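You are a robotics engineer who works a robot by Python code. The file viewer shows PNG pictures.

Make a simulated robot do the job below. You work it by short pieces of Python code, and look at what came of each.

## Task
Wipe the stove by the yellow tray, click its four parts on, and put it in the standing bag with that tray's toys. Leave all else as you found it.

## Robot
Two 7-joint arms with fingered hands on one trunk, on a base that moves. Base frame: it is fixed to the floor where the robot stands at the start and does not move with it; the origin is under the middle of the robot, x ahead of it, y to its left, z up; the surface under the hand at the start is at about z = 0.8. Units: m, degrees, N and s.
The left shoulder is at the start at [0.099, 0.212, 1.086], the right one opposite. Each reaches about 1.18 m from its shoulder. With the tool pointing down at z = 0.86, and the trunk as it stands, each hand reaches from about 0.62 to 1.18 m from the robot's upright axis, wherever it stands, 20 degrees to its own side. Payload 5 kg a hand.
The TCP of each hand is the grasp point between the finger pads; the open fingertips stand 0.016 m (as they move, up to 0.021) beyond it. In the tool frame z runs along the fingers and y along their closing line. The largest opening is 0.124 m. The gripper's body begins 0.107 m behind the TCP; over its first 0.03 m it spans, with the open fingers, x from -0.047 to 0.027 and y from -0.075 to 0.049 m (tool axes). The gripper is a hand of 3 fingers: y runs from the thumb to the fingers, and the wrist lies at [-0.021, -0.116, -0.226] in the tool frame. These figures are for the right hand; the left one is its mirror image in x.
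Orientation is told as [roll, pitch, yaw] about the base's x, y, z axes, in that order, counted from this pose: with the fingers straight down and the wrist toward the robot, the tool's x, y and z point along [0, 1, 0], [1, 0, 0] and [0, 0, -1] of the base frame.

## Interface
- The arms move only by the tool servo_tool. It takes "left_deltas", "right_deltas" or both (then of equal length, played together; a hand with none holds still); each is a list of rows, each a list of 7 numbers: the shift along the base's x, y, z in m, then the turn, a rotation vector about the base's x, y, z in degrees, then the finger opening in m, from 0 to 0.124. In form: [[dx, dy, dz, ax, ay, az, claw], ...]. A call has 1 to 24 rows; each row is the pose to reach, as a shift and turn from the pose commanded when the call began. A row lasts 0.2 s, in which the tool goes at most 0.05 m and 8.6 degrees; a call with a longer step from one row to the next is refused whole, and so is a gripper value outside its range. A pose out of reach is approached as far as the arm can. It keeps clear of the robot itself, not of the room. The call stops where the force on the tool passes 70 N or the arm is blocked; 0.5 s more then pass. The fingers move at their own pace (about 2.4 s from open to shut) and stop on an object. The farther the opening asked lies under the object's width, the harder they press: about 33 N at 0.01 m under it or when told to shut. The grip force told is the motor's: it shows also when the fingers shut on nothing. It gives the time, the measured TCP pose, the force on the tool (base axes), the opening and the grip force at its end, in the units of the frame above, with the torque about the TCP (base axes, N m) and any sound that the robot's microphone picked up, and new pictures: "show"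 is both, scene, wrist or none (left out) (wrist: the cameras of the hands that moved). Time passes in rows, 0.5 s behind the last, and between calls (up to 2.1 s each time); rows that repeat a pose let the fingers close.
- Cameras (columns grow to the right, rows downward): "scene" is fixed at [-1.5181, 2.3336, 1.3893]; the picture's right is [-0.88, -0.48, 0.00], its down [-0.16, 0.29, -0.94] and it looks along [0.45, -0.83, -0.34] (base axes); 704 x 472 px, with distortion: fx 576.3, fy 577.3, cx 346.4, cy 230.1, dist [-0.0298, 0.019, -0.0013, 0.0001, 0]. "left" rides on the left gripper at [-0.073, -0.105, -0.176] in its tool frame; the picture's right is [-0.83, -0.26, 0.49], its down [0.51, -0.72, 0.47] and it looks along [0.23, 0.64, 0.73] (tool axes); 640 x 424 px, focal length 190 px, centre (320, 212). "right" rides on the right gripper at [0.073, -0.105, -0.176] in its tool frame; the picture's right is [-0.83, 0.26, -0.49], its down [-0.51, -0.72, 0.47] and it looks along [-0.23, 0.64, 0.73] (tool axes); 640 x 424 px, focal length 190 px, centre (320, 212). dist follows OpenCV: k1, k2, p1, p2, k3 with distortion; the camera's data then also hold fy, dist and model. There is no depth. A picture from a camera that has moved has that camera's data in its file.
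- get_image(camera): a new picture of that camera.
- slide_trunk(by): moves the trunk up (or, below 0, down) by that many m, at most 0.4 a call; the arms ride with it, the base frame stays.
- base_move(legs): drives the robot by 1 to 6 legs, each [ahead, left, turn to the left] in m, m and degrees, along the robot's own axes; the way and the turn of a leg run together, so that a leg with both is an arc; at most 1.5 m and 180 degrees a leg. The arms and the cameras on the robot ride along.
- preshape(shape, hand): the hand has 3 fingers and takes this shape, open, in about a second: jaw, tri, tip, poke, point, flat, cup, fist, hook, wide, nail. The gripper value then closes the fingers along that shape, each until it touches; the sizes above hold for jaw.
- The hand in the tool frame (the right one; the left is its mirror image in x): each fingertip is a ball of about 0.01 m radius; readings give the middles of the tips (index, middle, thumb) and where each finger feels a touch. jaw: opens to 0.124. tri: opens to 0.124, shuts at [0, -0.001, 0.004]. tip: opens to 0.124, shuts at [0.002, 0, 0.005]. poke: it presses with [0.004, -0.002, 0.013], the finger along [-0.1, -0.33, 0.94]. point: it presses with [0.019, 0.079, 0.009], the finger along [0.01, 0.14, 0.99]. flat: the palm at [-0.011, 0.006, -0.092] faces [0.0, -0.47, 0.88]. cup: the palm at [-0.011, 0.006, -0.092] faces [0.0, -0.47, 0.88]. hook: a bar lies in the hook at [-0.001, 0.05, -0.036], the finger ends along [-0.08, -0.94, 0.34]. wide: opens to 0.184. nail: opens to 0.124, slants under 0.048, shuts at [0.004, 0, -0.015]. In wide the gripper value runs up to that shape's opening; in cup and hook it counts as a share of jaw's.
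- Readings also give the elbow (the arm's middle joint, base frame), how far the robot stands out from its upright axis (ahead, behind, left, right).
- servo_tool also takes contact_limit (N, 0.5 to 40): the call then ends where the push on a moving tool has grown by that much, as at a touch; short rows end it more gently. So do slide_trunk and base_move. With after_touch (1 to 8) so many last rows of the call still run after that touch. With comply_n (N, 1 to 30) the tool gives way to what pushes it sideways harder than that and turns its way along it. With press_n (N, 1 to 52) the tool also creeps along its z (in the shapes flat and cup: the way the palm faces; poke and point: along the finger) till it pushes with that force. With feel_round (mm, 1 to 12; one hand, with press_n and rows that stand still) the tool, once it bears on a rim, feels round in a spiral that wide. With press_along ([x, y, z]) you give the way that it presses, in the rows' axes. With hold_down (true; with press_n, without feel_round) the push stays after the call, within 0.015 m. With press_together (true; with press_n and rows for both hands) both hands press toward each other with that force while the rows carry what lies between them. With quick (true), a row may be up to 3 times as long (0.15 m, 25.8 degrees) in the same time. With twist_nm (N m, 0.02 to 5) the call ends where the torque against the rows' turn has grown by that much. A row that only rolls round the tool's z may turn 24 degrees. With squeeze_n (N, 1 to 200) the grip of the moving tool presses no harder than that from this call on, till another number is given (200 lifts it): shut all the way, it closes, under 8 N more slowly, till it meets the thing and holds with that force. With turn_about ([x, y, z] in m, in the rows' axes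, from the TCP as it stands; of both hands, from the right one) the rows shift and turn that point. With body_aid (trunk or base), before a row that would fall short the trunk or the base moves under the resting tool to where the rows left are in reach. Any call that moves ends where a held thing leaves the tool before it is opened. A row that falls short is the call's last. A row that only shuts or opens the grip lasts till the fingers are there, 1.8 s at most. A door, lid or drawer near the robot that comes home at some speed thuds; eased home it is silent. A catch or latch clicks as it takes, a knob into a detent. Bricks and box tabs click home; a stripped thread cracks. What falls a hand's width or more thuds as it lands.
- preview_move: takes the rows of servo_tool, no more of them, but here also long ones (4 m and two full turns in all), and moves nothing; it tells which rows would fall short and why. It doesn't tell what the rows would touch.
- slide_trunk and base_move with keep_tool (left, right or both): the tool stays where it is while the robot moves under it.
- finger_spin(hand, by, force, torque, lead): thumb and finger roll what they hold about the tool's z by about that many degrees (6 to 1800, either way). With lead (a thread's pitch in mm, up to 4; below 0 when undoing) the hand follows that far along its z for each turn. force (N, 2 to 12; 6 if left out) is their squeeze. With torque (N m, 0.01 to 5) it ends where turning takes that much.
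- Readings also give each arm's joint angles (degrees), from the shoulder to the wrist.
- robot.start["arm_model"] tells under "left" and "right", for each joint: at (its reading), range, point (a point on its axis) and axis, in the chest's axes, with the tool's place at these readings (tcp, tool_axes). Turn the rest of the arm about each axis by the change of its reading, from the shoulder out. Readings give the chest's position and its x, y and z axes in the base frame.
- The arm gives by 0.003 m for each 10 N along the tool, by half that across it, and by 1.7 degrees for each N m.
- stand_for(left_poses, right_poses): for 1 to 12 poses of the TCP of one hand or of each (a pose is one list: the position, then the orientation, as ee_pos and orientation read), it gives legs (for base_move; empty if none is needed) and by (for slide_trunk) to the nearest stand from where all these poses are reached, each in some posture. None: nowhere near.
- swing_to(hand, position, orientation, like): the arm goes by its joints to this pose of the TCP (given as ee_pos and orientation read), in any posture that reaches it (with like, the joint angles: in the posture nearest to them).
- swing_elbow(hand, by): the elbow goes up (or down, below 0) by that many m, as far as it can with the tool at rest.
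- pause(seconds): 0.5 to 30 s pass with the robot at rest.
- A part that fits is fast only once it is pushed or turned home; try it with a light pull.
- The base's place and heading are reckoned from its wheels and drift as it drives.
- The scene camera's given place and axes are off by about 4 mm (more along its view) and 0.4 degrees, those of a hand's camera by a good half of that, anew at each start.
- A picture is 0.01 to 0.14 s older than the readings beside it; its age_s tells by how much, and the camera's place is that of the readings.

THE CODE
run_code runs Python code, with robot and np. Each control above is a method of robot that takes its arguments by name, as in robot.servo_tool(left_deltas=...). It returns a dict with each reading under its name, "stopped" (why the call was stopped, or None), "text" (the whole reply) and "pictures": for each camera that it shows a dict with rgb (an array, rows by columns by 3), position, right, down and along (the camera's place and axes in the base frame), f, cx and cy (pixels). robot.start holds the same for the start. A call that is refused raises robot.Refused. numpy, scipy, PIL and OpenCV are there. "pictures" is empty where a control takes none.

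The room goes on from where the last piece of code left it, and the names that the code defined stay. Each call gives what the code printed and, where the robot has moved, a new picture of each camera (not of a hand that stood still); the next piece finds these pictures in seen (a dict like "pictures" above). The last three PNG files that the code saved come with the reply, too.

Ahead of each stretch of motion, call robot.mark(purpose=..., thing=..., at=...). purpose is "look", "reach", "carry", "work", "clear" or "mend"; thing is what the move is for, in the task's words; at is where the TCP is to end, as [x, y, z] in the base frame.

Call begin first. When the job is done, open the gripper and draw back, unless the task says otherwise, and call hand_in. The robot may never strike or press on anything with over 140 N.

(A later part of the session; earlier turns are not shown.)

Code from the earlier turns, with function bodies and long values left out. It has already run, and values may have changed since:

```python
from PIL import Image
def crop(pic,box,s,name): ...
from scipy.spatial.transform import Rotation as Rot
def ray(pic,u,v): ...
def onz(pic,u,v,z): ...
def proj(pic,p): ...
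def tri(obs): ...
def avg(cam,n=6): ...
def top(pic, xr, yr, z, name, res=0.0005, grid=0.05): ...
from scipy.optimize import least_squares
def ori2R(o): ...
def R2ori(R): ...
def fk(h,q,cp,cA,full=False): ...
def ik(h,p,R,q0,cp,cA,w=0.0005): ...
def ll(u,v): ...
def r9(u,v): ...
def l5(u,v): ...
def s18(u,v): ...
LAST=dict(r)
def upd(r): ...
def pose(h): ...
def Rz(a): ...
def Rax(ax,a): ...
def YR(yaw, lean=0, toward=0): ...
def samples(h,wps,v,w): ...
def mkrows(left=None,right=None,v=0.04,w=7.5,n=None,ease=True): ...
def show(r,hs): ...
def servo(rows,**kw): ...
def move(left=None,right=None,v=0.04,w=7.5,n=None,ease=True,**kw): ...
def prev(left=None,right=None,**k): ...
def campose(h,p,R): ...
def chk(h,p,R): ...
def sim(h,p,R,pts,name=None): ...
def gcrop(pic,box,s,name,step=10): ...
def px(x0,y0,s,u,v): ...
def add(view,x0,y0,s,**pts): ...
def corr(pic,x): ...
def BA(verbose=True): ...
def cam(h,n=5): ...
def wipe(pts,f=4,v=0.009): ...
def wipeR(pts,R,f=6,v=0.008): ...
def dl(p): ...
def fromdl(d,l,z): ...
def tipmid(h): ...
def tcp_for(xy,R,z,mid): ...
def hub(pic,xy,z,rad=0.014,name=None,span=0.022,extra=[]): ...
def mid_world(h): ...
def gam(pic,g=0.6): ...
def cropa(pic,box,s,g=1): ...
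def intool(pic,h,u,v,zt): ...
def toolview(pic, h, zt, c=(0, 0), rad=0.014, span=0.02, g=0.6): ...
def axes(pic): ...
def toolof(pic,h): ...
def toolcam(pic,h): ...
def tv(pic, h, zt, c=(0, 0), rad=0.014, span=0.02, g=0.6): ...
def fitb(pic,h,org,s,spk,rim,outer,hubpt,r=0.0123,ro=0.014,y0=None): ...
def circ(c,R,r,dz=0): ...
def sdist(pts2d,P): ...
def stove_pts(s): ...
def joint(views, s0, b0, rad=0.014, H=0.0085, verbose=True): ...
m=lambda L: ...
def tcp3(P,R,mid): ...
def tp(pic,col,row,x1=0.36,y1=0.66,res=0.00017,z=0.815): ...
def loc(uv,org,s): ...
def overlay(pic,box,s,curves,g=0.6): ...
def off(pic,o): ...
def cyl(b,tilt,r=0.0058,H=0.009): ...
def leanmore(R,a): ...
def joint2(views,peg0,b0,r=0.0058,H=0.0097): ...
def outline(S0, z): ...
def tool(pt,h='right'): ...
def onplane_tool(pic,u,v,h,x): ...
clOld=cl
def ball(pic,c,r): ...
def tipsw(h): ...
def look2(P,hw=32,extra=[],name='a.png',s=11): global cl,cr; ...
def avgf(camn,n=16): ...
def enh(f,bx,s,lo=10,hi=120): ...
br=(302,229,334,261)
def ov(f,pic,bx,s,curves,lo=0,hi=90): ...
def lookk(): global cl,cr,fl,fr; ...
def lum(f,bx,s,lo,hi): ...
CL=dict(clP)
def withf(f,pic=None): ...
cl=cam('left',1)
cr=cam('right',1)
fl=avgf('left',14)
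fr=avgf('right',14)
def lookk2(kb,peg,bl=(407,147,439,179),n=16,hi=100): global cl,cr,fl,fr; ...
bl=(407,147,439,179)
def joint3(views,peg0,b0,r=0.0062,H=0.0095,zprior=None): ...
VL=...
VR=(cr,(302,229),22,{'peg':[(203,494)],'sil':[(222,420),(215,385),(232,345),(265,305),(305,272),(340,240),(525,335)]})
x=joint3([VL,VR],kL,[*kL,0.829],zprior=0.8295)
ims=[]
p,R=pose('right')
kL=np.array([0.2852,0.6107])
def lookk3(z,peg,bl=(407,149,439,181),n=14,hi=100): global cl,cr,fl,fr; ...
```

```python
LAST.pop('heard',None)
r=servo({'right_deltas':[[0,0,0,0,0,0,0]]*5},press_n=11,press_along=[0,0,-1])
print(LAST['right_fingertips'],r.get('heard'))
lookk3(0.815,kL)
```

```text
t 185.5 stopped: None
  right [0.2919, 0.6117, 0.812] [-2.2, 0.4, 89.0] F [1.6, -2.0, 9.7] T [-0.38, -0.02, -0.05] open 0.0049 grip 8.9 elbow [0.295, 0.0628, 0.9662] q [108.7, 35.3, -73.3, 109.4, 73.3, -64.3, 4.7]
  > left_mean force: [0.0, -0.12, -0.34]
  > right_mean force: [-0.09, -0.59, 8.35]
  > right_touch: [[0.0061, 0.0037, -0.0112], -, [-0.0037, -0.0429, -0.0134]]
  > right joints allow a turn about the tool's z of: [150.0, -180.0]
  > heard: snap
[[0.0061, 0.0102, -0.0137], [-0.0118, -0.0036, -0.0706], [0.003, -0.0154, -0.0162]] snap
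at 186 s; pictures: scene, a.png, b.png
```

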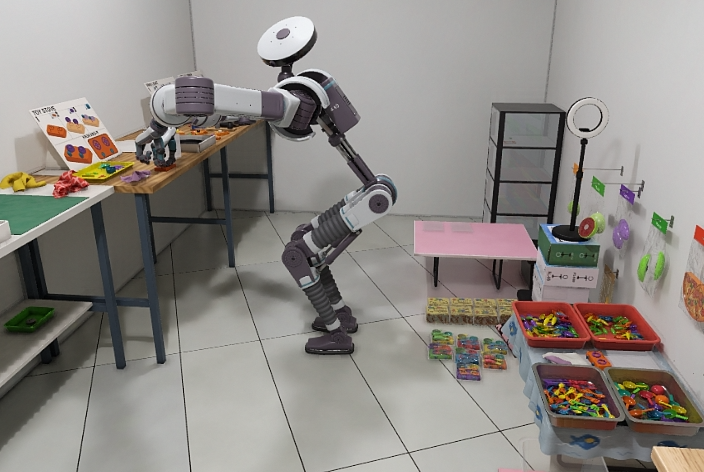

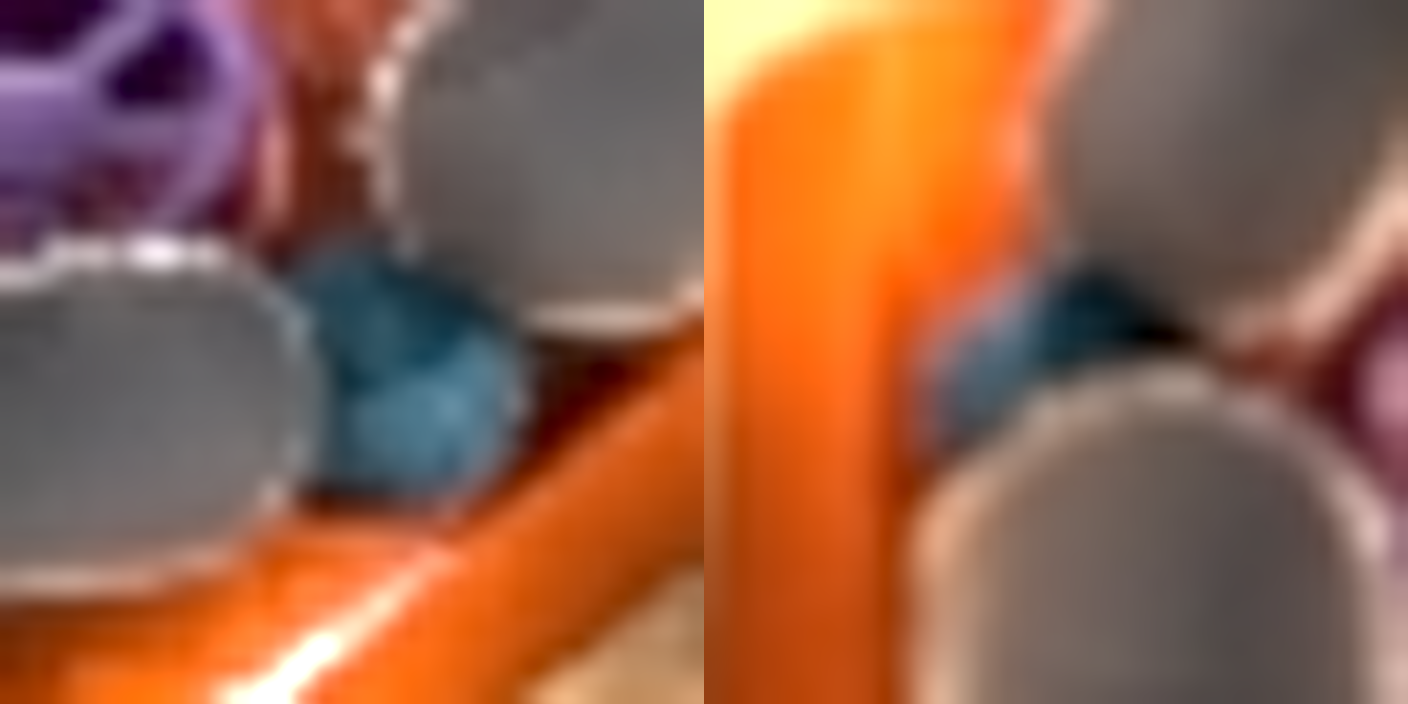

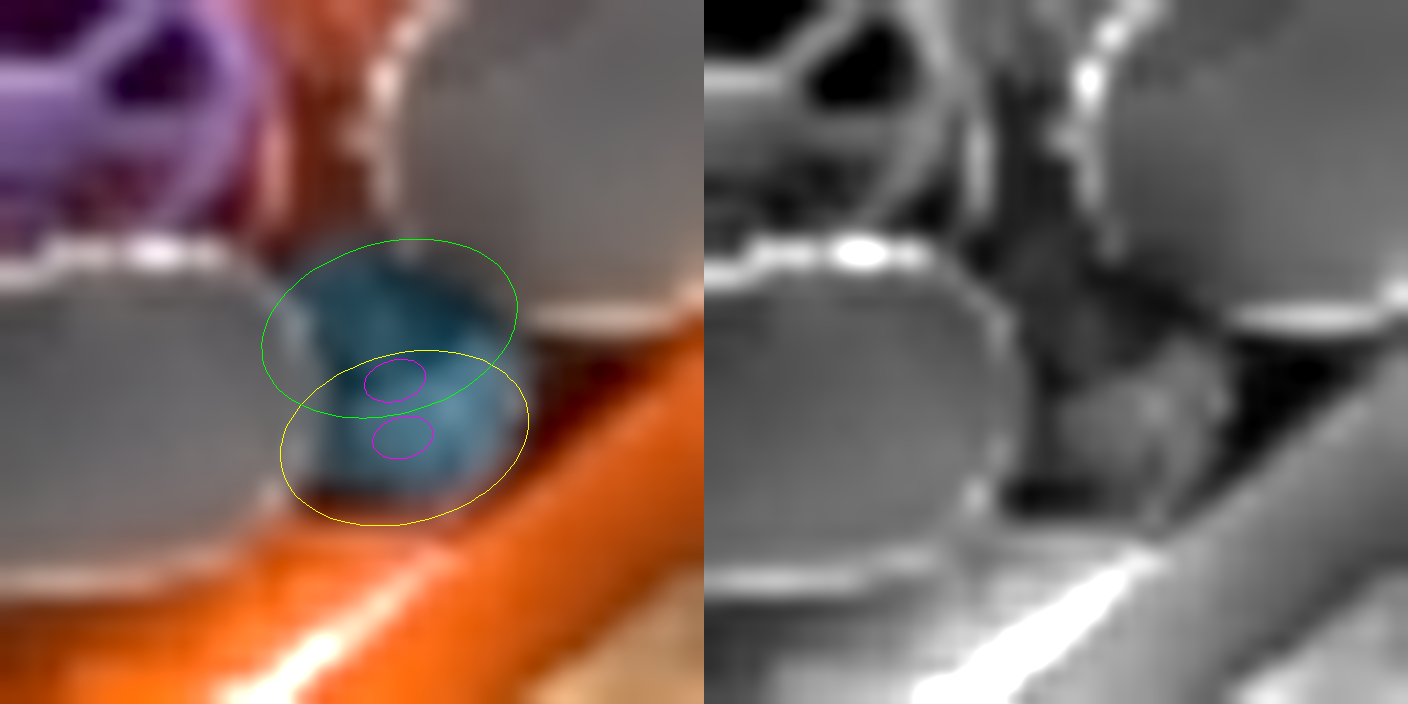

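```python
p,R=pose('right')
fl0=fl;fr0=fr
robot.mark(purpose="work",thing="last stove knob (light pull to check the fit)",at=(p+[0,0,0.009]).tolist())
r=servo({'right_deltas':[[0,0,z,0,0,0,0] for z in (0.004,0.008,0.012,0.014)]})
print(LAST['right_fingertips'])
cr=cam('right',4);fl=avgf('left',10);fr=avgf('right',10)
BL=(370,100,500,205);BR=(275,205,375,345)
Image.fromarray(np.hstack([enh(fl0,BL,5.5,0,150),enh(fl,BL,5.5,0,150)])).save('a.png')
Image.fromarray(np.hstack([enh(fr0,BR,6,0,150),enh(fr,BR,6,0,150)])).save('b.png')
```

```text
t 186.6 stopped: None
  right [0.2923, 0.6135, 0.8205] [-1.9, -0.1, 89.2] F [-0.3, -0.8, -0.9] T [0.01, 0.02, -0.03] open 0.0047 grip 8.9 elbow [0.3, 0.0606, 0.9684] q [108.9, 35.5, -72.6, 109.6, 73.9, -64.4, 4.6]
  > right_touch: [[0.0052, 0.0038, -0.0114], -, [0.0046, -0.0083, -0.0133]]
  > right joints allow a turn about the tool's z of: [150.0, -180.0]
[[0.0061, 0.0102, -0.0137], [-0.0118, -0.0036, -0.0706], [0.003, -0.0154, -0.0162]]
at 187 s; pictures: scene, right, a.png, b.png
```

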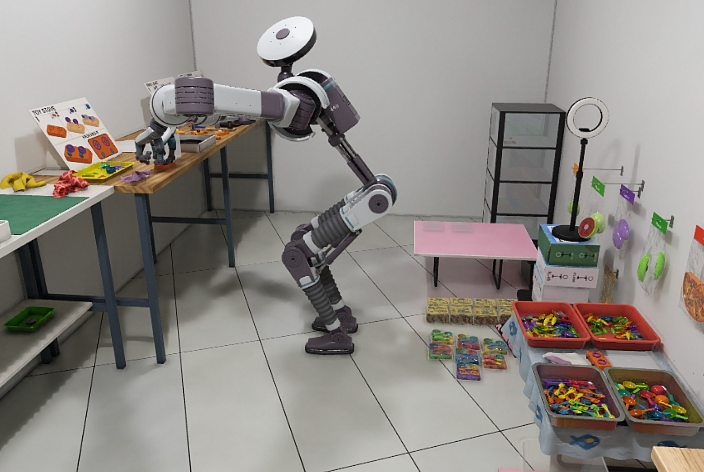

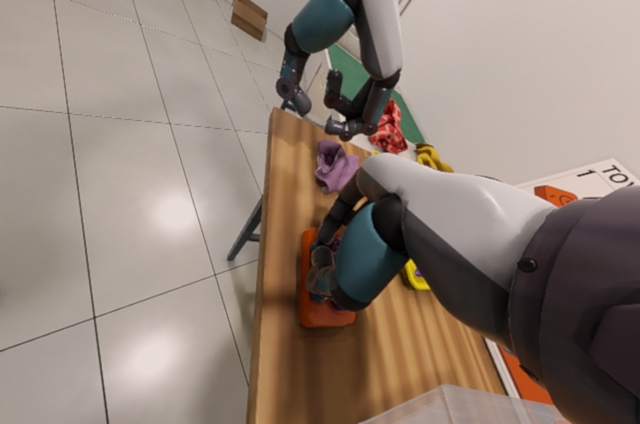

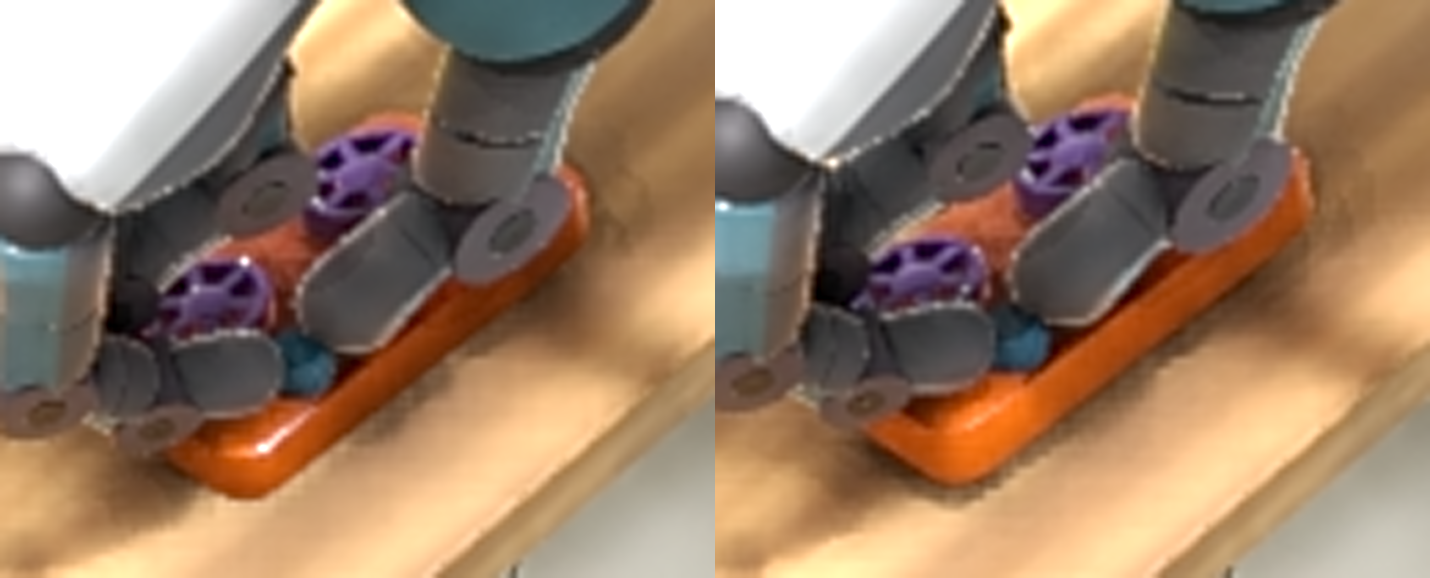

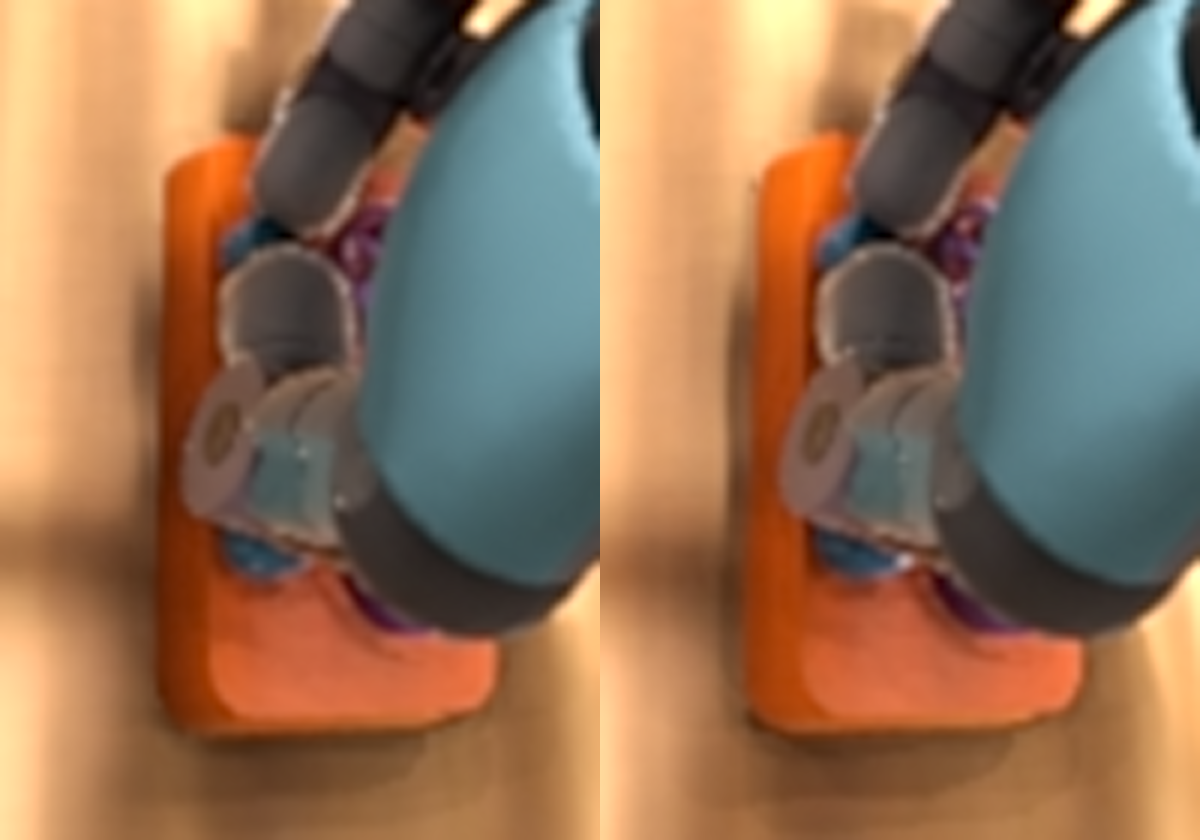

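```python
BAG=np.array([[0.378,0.485],[0.416,0.394],[0.555,0.45],[0.518,0.54]])
def bagcurves(B=BAG,z=0.915):
    c=[]
    def dense(P): return np.vstack([np.linspace(P[i],P[(i+1)%len(P)],12) for i in range(len(P))])
    c.append((dense(np.c_[B,np.full(4,z)]),(255,0,0)));c.append((dense(np.c_[B,np.full(4,0.8)]),(0,0,255)))
    return c
cl=cam('left',6);cr=cam('right',6)
Image.fromarray(overlay(cl,(370,0,640,130),5,bagcurves(),1.3)).save('a.png')
Image.fromarray(overlay(cr,(300,330,640,424),4,bagcurves(),1.2)).save('b.png')
Image.fromarray(overlay(clOld,(200,40,380,200),6,bagcurves(),1.2)).save('c.png')
p,R=pose('right')
PIN=np.array([0.0045,-0.0025,-0.0035])
RB=YR(3.4)
Tb=tcp3([0.4694,0.4794,0.958],RB,PIN);print(Tb)
wp=[(p+[0,0,0.03],R,0),(p+[0.015,-0.008,0.09],YR(72),0),([0.36,0.565,0.95],YR(42),0),([0.43,0.505,0.96],YR(15),0),(Tb,RB,0)]
prev(right=wp,v=0.022,w=6)
chk('right',Tb,RB);chk('right',Tb-[0,0,0.143],RB)
```

```text
[0.47216248 0.47505619 0.9545    ]
every row is in reach
right fingertips at the last pose, as now bent (base frame): [[0.483, 0.481, 0.969], [0.47, 0.462, 1.026], [0.456, 0.476, 0.972]]
right q [132.  42. -86. 106.  60. -91.  81.] err 0.0 0.0 elbow [0.297 0.012 1.123] wrist [0.358 0.447 1.18 ]
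right q [119.  43. -86. 107.  48. -86.  84.] err 0.0 0.0 elbow [0.296 0.008 1.037] wrist [0.358 0.447 1.037]
at 187 s; pictures: scene, a.png, b.png, c.png
```

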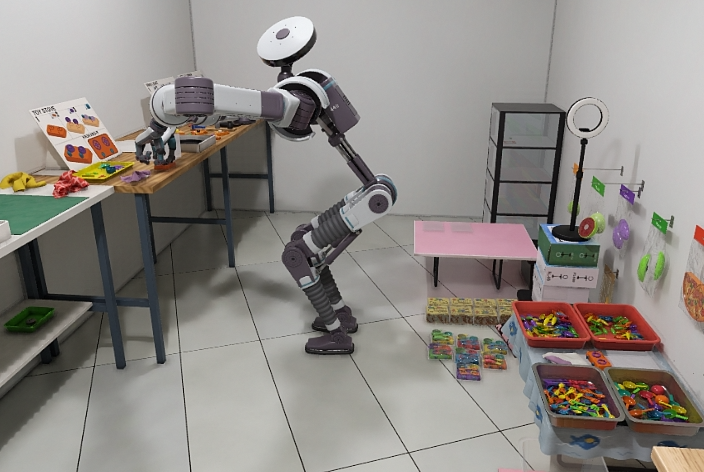

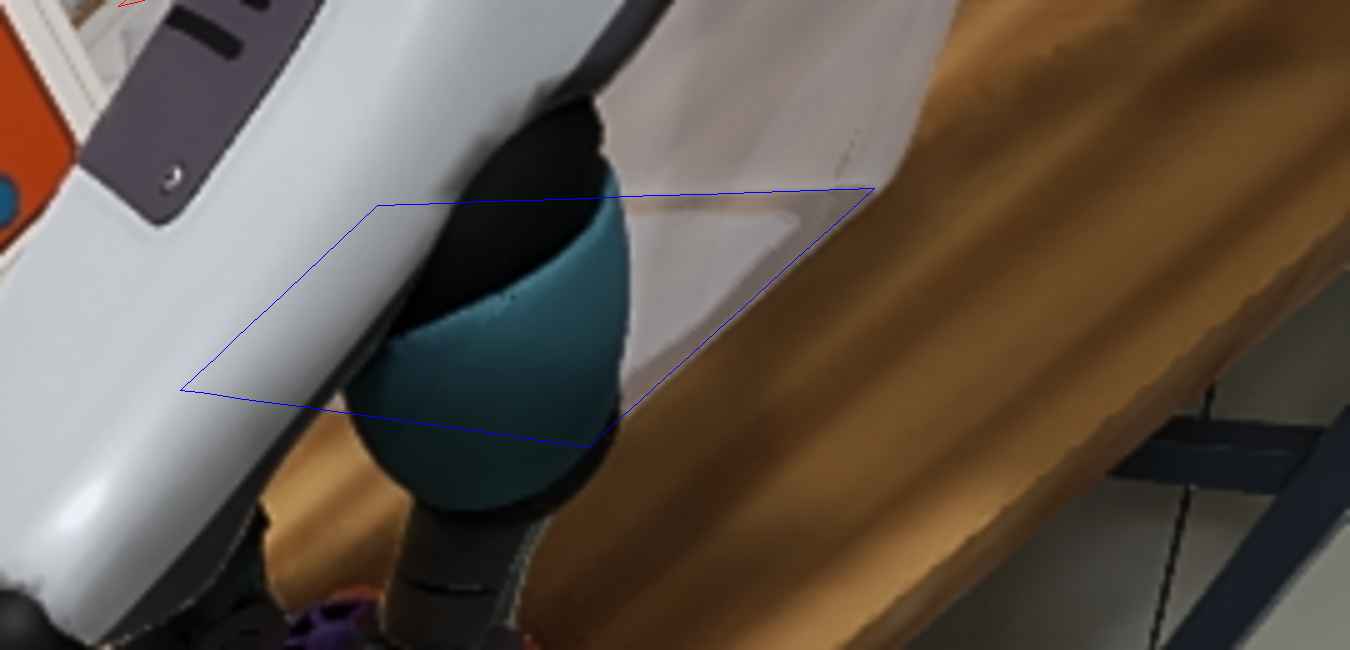

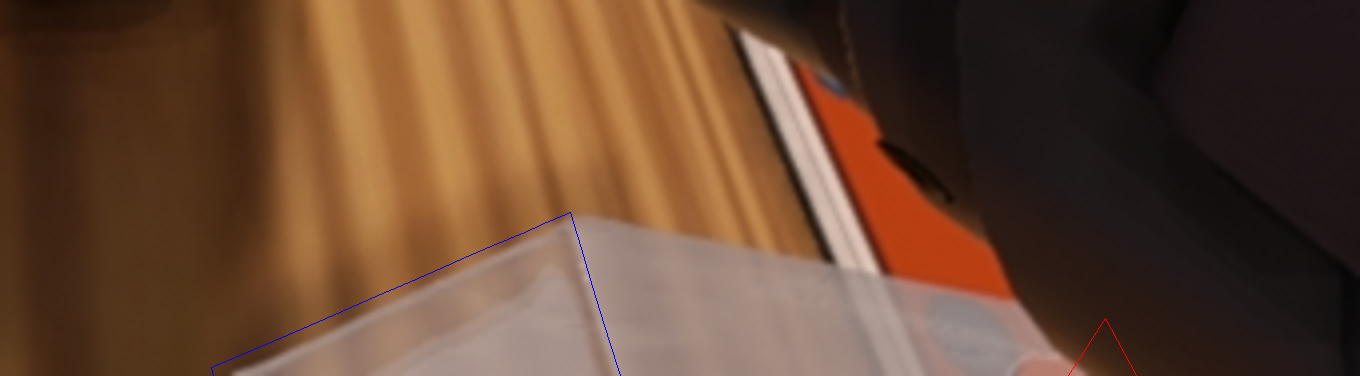

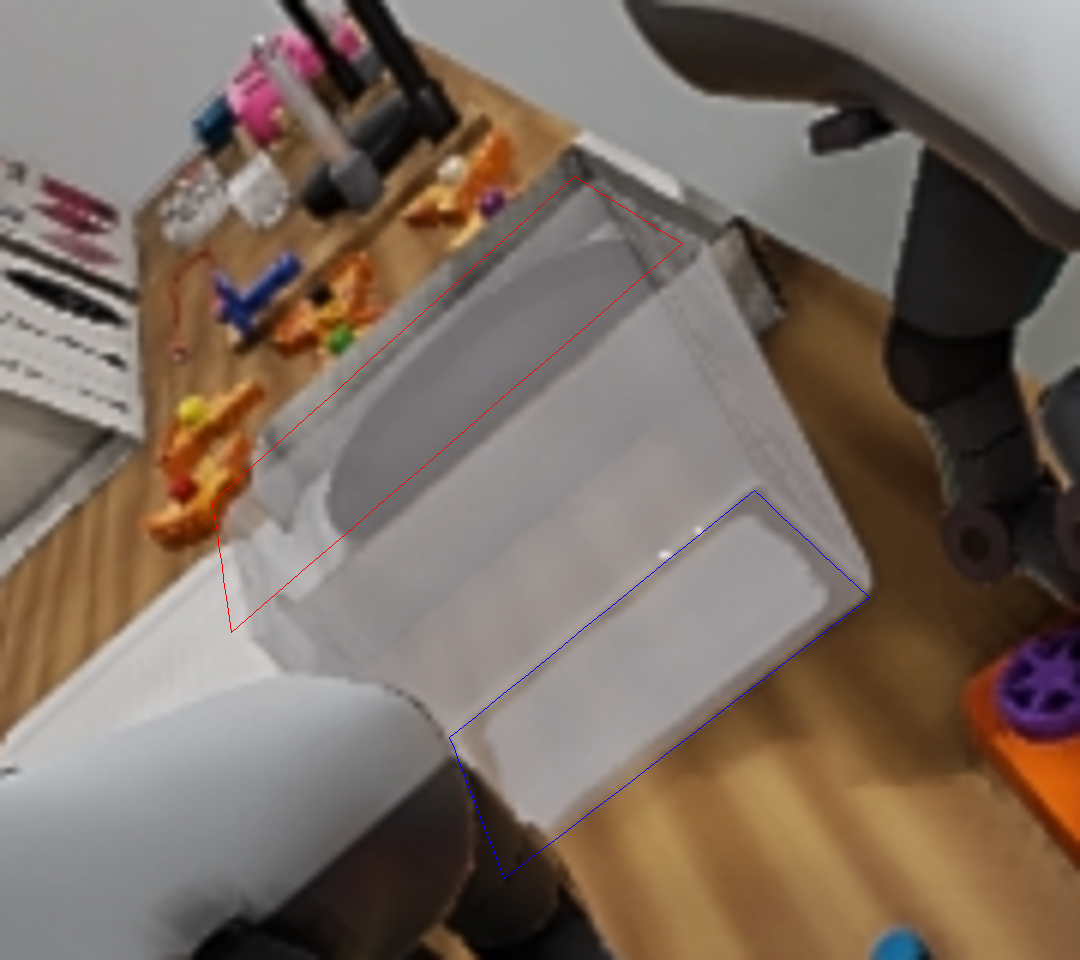

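```python
p,R=pose('right')
robot.mark(purpose="carry",thing="stove (into the standing bag)",at=[0.472,0.475,0.813])
fr1=fr
r=move(right=[(p+[0.002,0,0.018],R,0),(p+[0.008,-0.003,0.04],YR(84),0)],v=0.014)
print(LAST['right_fingertips'])
cr=cam('right',4);fl=avgf('left',6);fr=avgf('right',6)
Image.fromarray(enh(fl,(370,70,510,200),7,0,170)).save('a.png')
Image.fromarray(np.hstack([enh(fr1,BR,6,0,150),enh(fr,BR,6,0,150)])).save('b.png')
```

```text
t 187.8 stopped: None
  right [0.301, 0.6101, 0.86] [-0.3, -0.1, 83.6] F [-0.6, 0.7, 0.0] T [0.01, 0.02, -0.01] open 0.0047 grip 8.6 elbow [0.3002, 0.0612, 0.9818] q [111.2, 35.6, -70.3, 109.7, 74.8, -67.5, 10.5]
  > right_touch: [[0.0068, 0.0039, -0.0102], -, [0.0053, -0.0085, -0.013]]
  > right joints allow a turn about the tool's z of: [180.0, -180.0]
[[0.0065, 0.0096, -0.0148], [-0.0118, -0.0036, -0.0706], [0.0025, -0.016, -0.0166]]
at 189 s; pictures: scene, right, a.png, b.png
```

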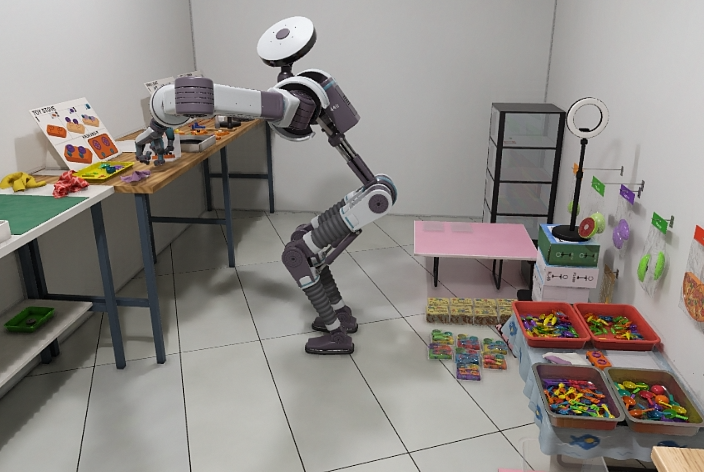

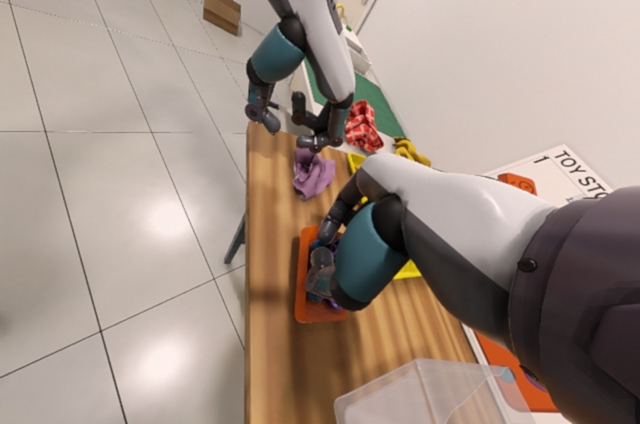

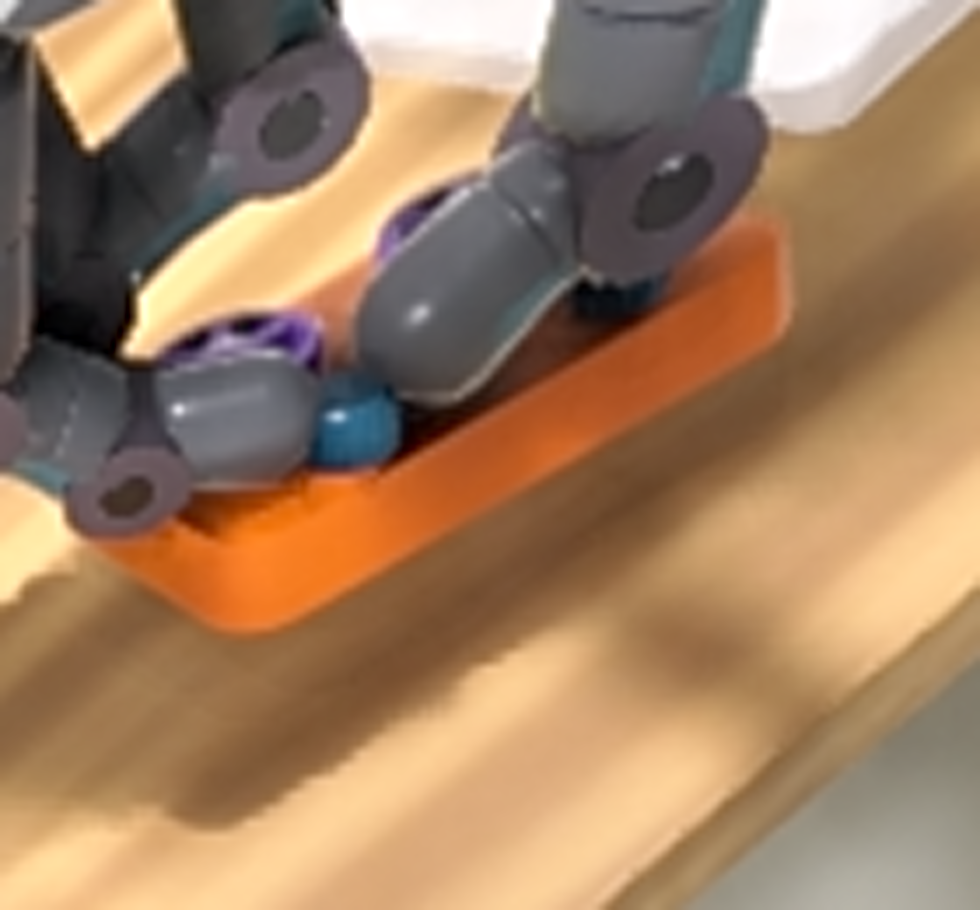

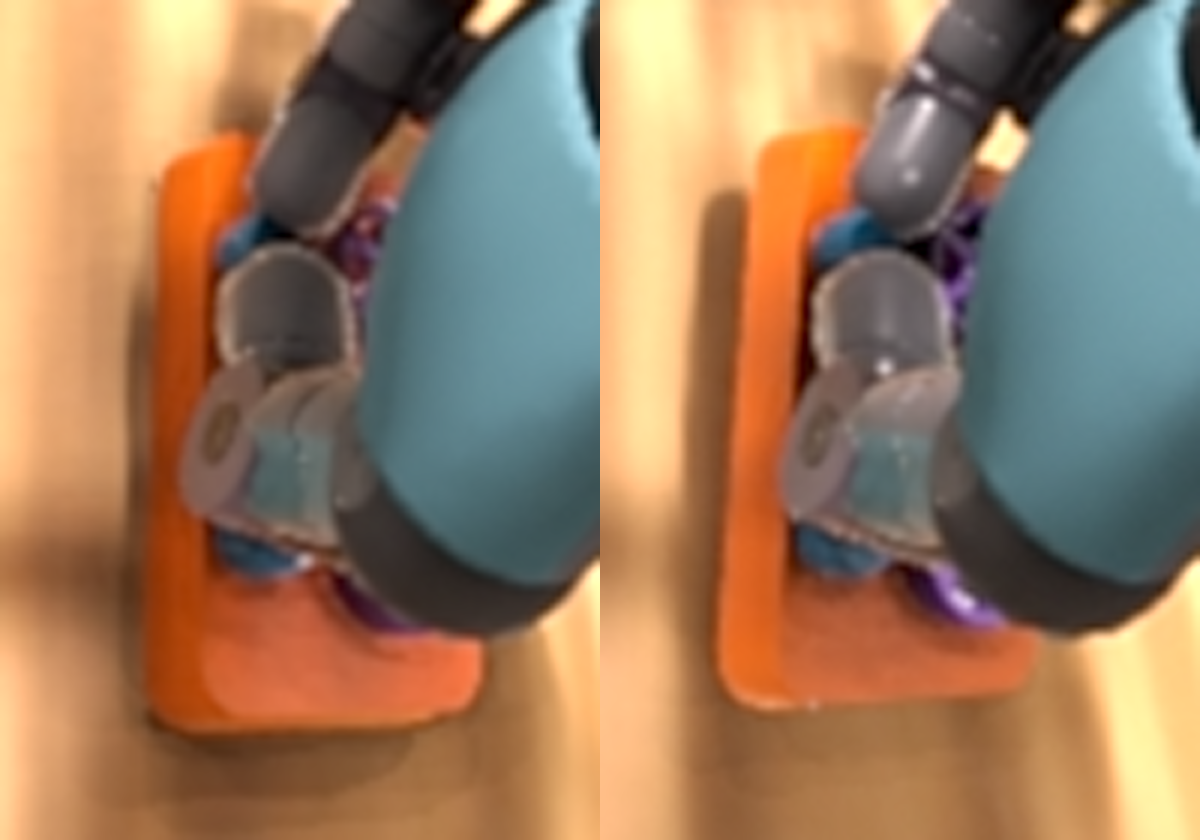

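```python
fr2=fr;fl2=fl
r=robot.get_image(camera='right');print({k:v for k,v in r.items() if k not in('pictures',)})
fr=avgf('right',6);fl=avgf('left',6);cr=cam('right',4);cl=cam('left',4)
Image.fromarray(np.hstack([enh(fr2,BR,6,0,150),enh(fr,BR,6,0,150)])).save('b.png')
print(np.abs(fr-fr2)[205:345,275:375].mean())
Image.fromarray(enh(fr,(300,340,560,424),5,0,220)).save('a.png')
```

```text
{'stopped': None, 'text': 'taken', 'taken': ''}
0.9114960317460317
at 189 s; pictures: b.png, a.png
```

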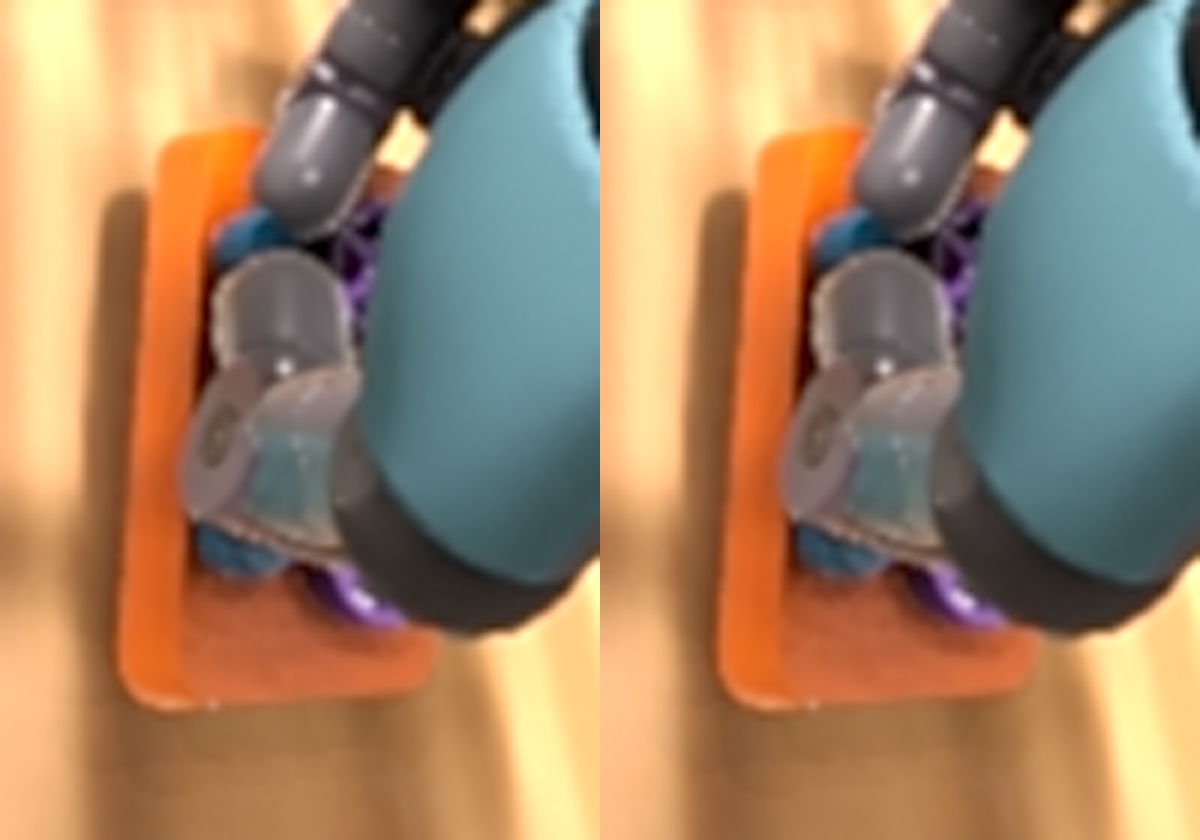

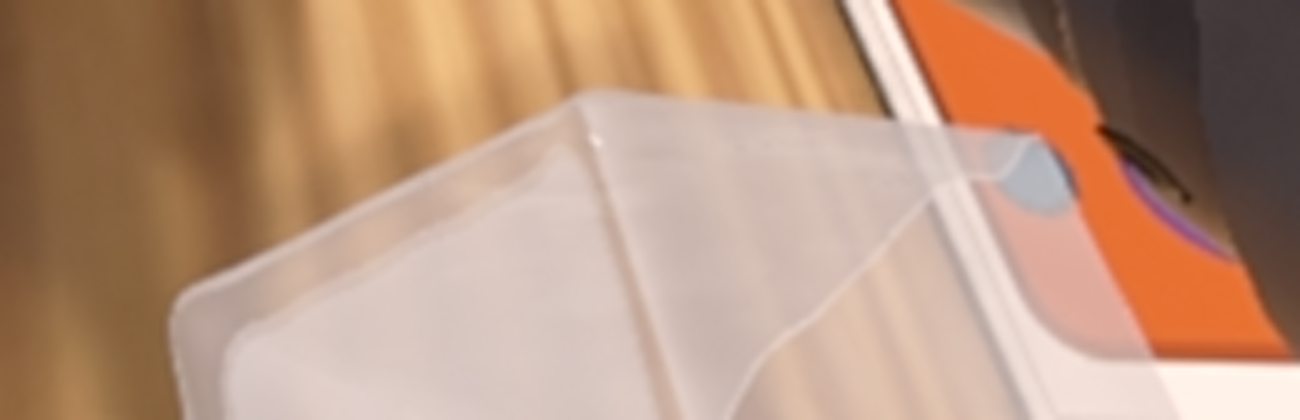

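```python
r=move(right=[([0.312,0.604,0.91],YR(70),0),([0.335,0.592,0.958],YR(52),0),([0.39,0.555,0.977],YR(28),0)],v=0.022,w=6)
print(LAST['right_fingertips'])
cr=cam('right',4);fr=avgf('right',4)
Image.fromarray(np.hstack([enh(fr2,BR,6,0,150),enh(fr,BR,6,0,150)])).save('b.png')
Image.fromarray(overlay(cr,(200,150,520,424),4,bagcurves(),0.9)).save('a.png')
```

```text
t 191.2 stopped: None
  right [0.3875, 0.5544, 0.9783] [-0.1, 0.1, 28.1] F [0.3, 0.3, -0.3] T [-0.01, 0.01, 0.01] open 0.0038 grip 7.7 elbow [0.3113, 0.059, 1.0688] q [123.1, 36.1, -70.0, 109.9, 59.5, -92.1, 62.5]
  > right_touch: [[0.0088, 0.0041, -0.0079], -, [0.0082, -0.0085, -0.0081]]
  > right joints allow a turn about the tool's z of: [140.0, -210.0]
[[0.0065, 0.0096, -0.0148], [-0.0118, -0.0036, -0.0706], [0.0028, -0.0149, -0.0161]]
at 191 s; pictures: scene, right, b.png, a.png
```

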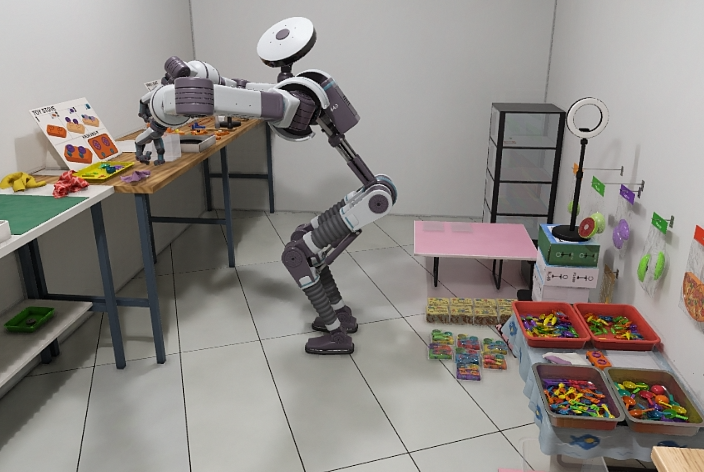

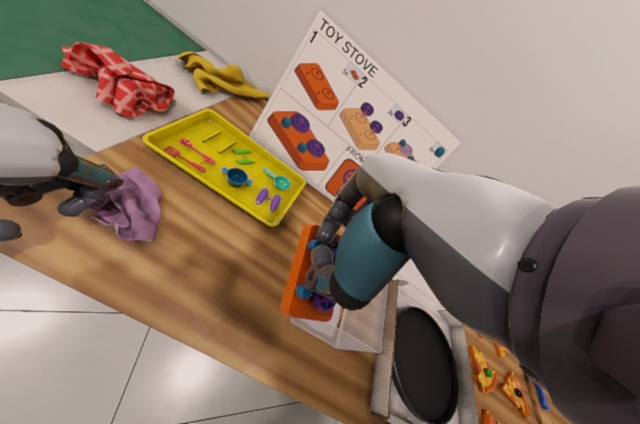

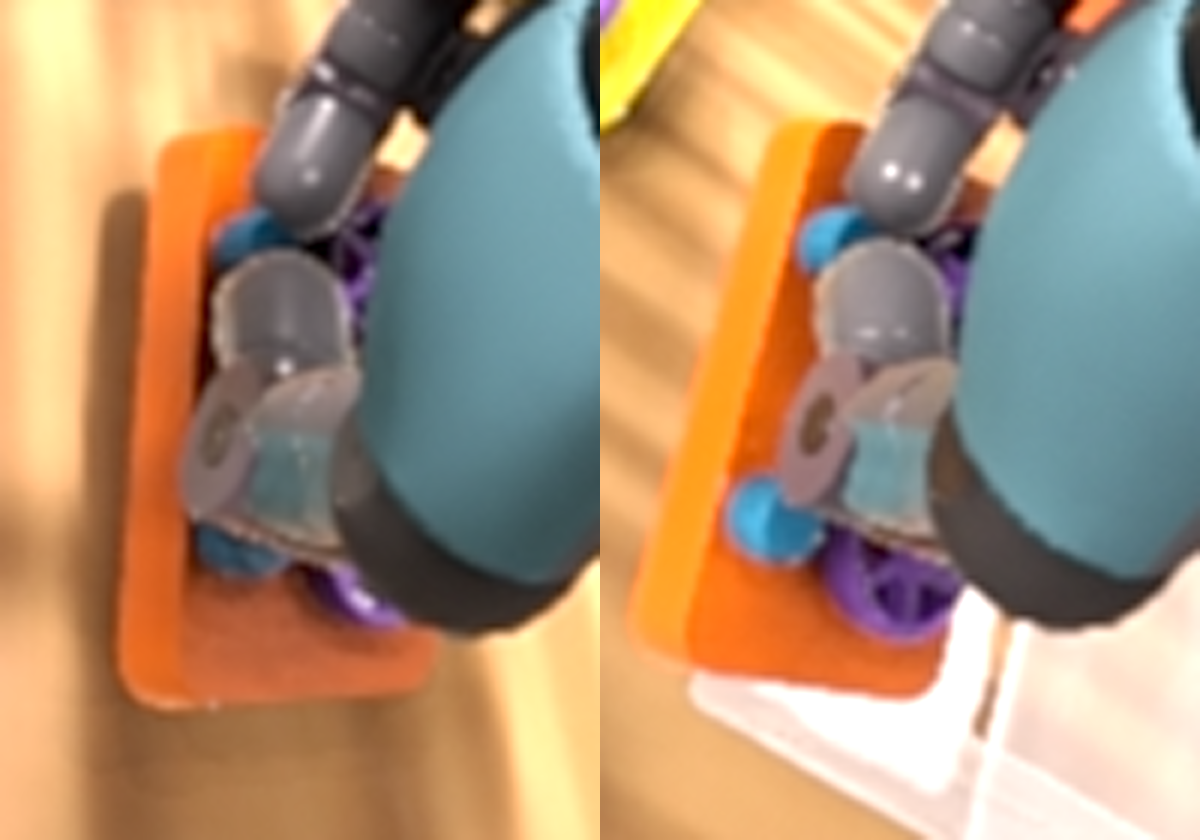

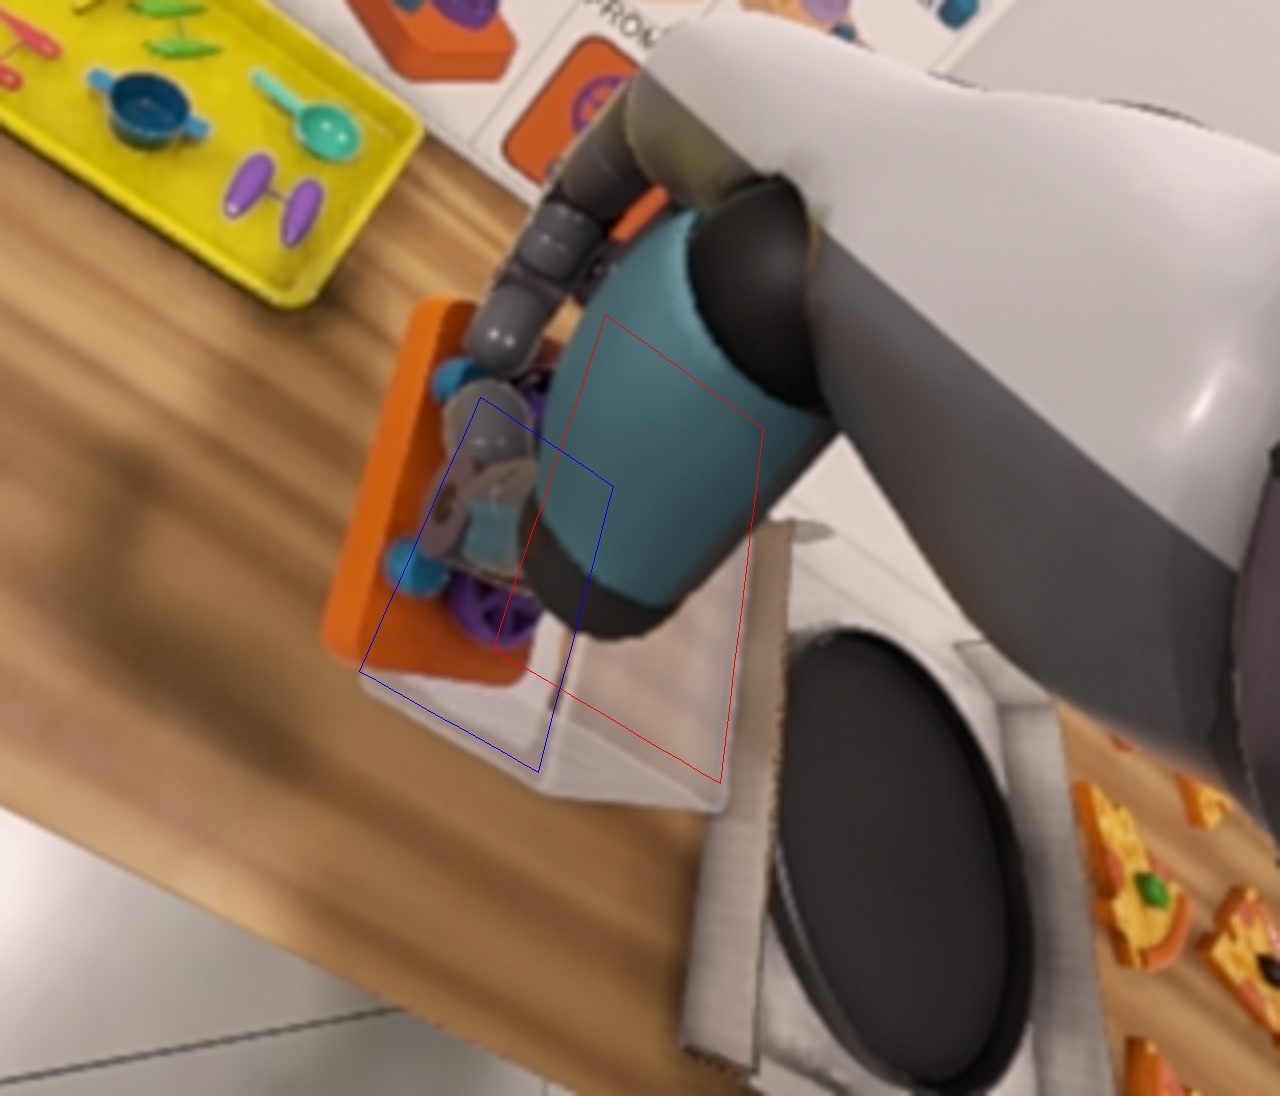

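```python
crC=cr;frC=fr
p,R=pose('right')
def smodel():
    o=outline([0,0,0],0.0);return np.r_[o,o+[0,0,-0.015]]
SM=smodel()
sil=[(215,118),(250,122),(180,135),(140,240),(90,390),(45,560),(32,610),(45,650),(90,672),(200,690),(300,700),(335,688),(346,650)]
edge=[(215,160),(170,290),(120,450),(90,600)]
feat=[((170,520),[-0.0282,0,0.005]),((232,238),[-0.0282,0.0457,0.005])]
def P_(uv): return np.array([px(275,205,6,*x) for x in uv])
R0=R@np.linalg.inv(YR(89.2,2,179))@Rz(18.4)
def unpack(x): return p+x[:3]*.001,Rot.from_rotvec(np.radians(x[3:])).as_matrix()@R0
def f(x):
    t,Rs=unpack(x);W=lambda q:(np.array(q)-[-0.0282,0.0457,0.005])@Rs.T+t
    res=list(sdist(proj(cr,W(SM)),P_(sil)))+list(sdist(proj(cr,W(SM[:24])),P_(edge)))
    for uv,q in feat: res+=list(0.7*(proj(cr,W(q))-P_([uv])[0]))
    res+=list((R.T@(t-p)-[0.0085,-0.002,-0.008])*1000/2.5)
    return np.array(res)
ax=R[:,1]
s=least_squares(f,np.r_[R@np.array([8.5,-2,-8]),ax*35],loss='soft_l1');t,Rs=unpack(s.x)
print('knob in tool',(R.T@(t-p)).round(4),'rot in tool',(R.T@s.x[3:]).round(1),'rms',np.sqrt(np.mean(s.fun**2)))
W=lambda q:(np.array(q)-[-0.0282,0.0457,0.005])@Rs.T+t
parts=np.vstack([circ(np.array(c),np.eye(3),r_,h) for c,r_,h in(([0,0,0],.014,.0085),([0,.0457,0],.014,.0085),([-.0282,0,0],.006,.0095),([-.0282,.0457,0],.006,.0095))])
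ST=(W(np.r_[SM,parts])-p)@R
print('tool extents',ST.min(0).round(3),ST.max(0).round(3),'COM',(R.T@(W([-0.0095,0.023,-0.005])-p)).round(4))
Image.fromarray(overlay(cr,BR,7,[(W(SM[:24]),(0,255,0)),(W(SM[24:]),(255,255,0)),(W(circ(np.zeros(3),np.eye(3),.014,.0085)),(0,255,255))],0.8)).save('a.png')
Image.fromarray(top(cr,(0.34,0.56),(0.35,0.57),0.915,None,res=0.0003,grid=0.02)).save('b.png')
Image.fromarray(top(cr,(0.34,0.56),(0.35,0.57),0.80,None,res=0.0003,grid=0.02)).save('c.png')
```

```text
knob in tool [ 0.0071 -0.0025 -0.0056] rot in tool [-13.2  11.7   7.8] rms 0.8509115406573137
tool extents [-0.048 -0.07  -0.012] [0.024 0.036 0.04 ] COM [-0.0125 -0.0174  0.0133]
at 191 s; pictures: a.png, b.png, c.png
```

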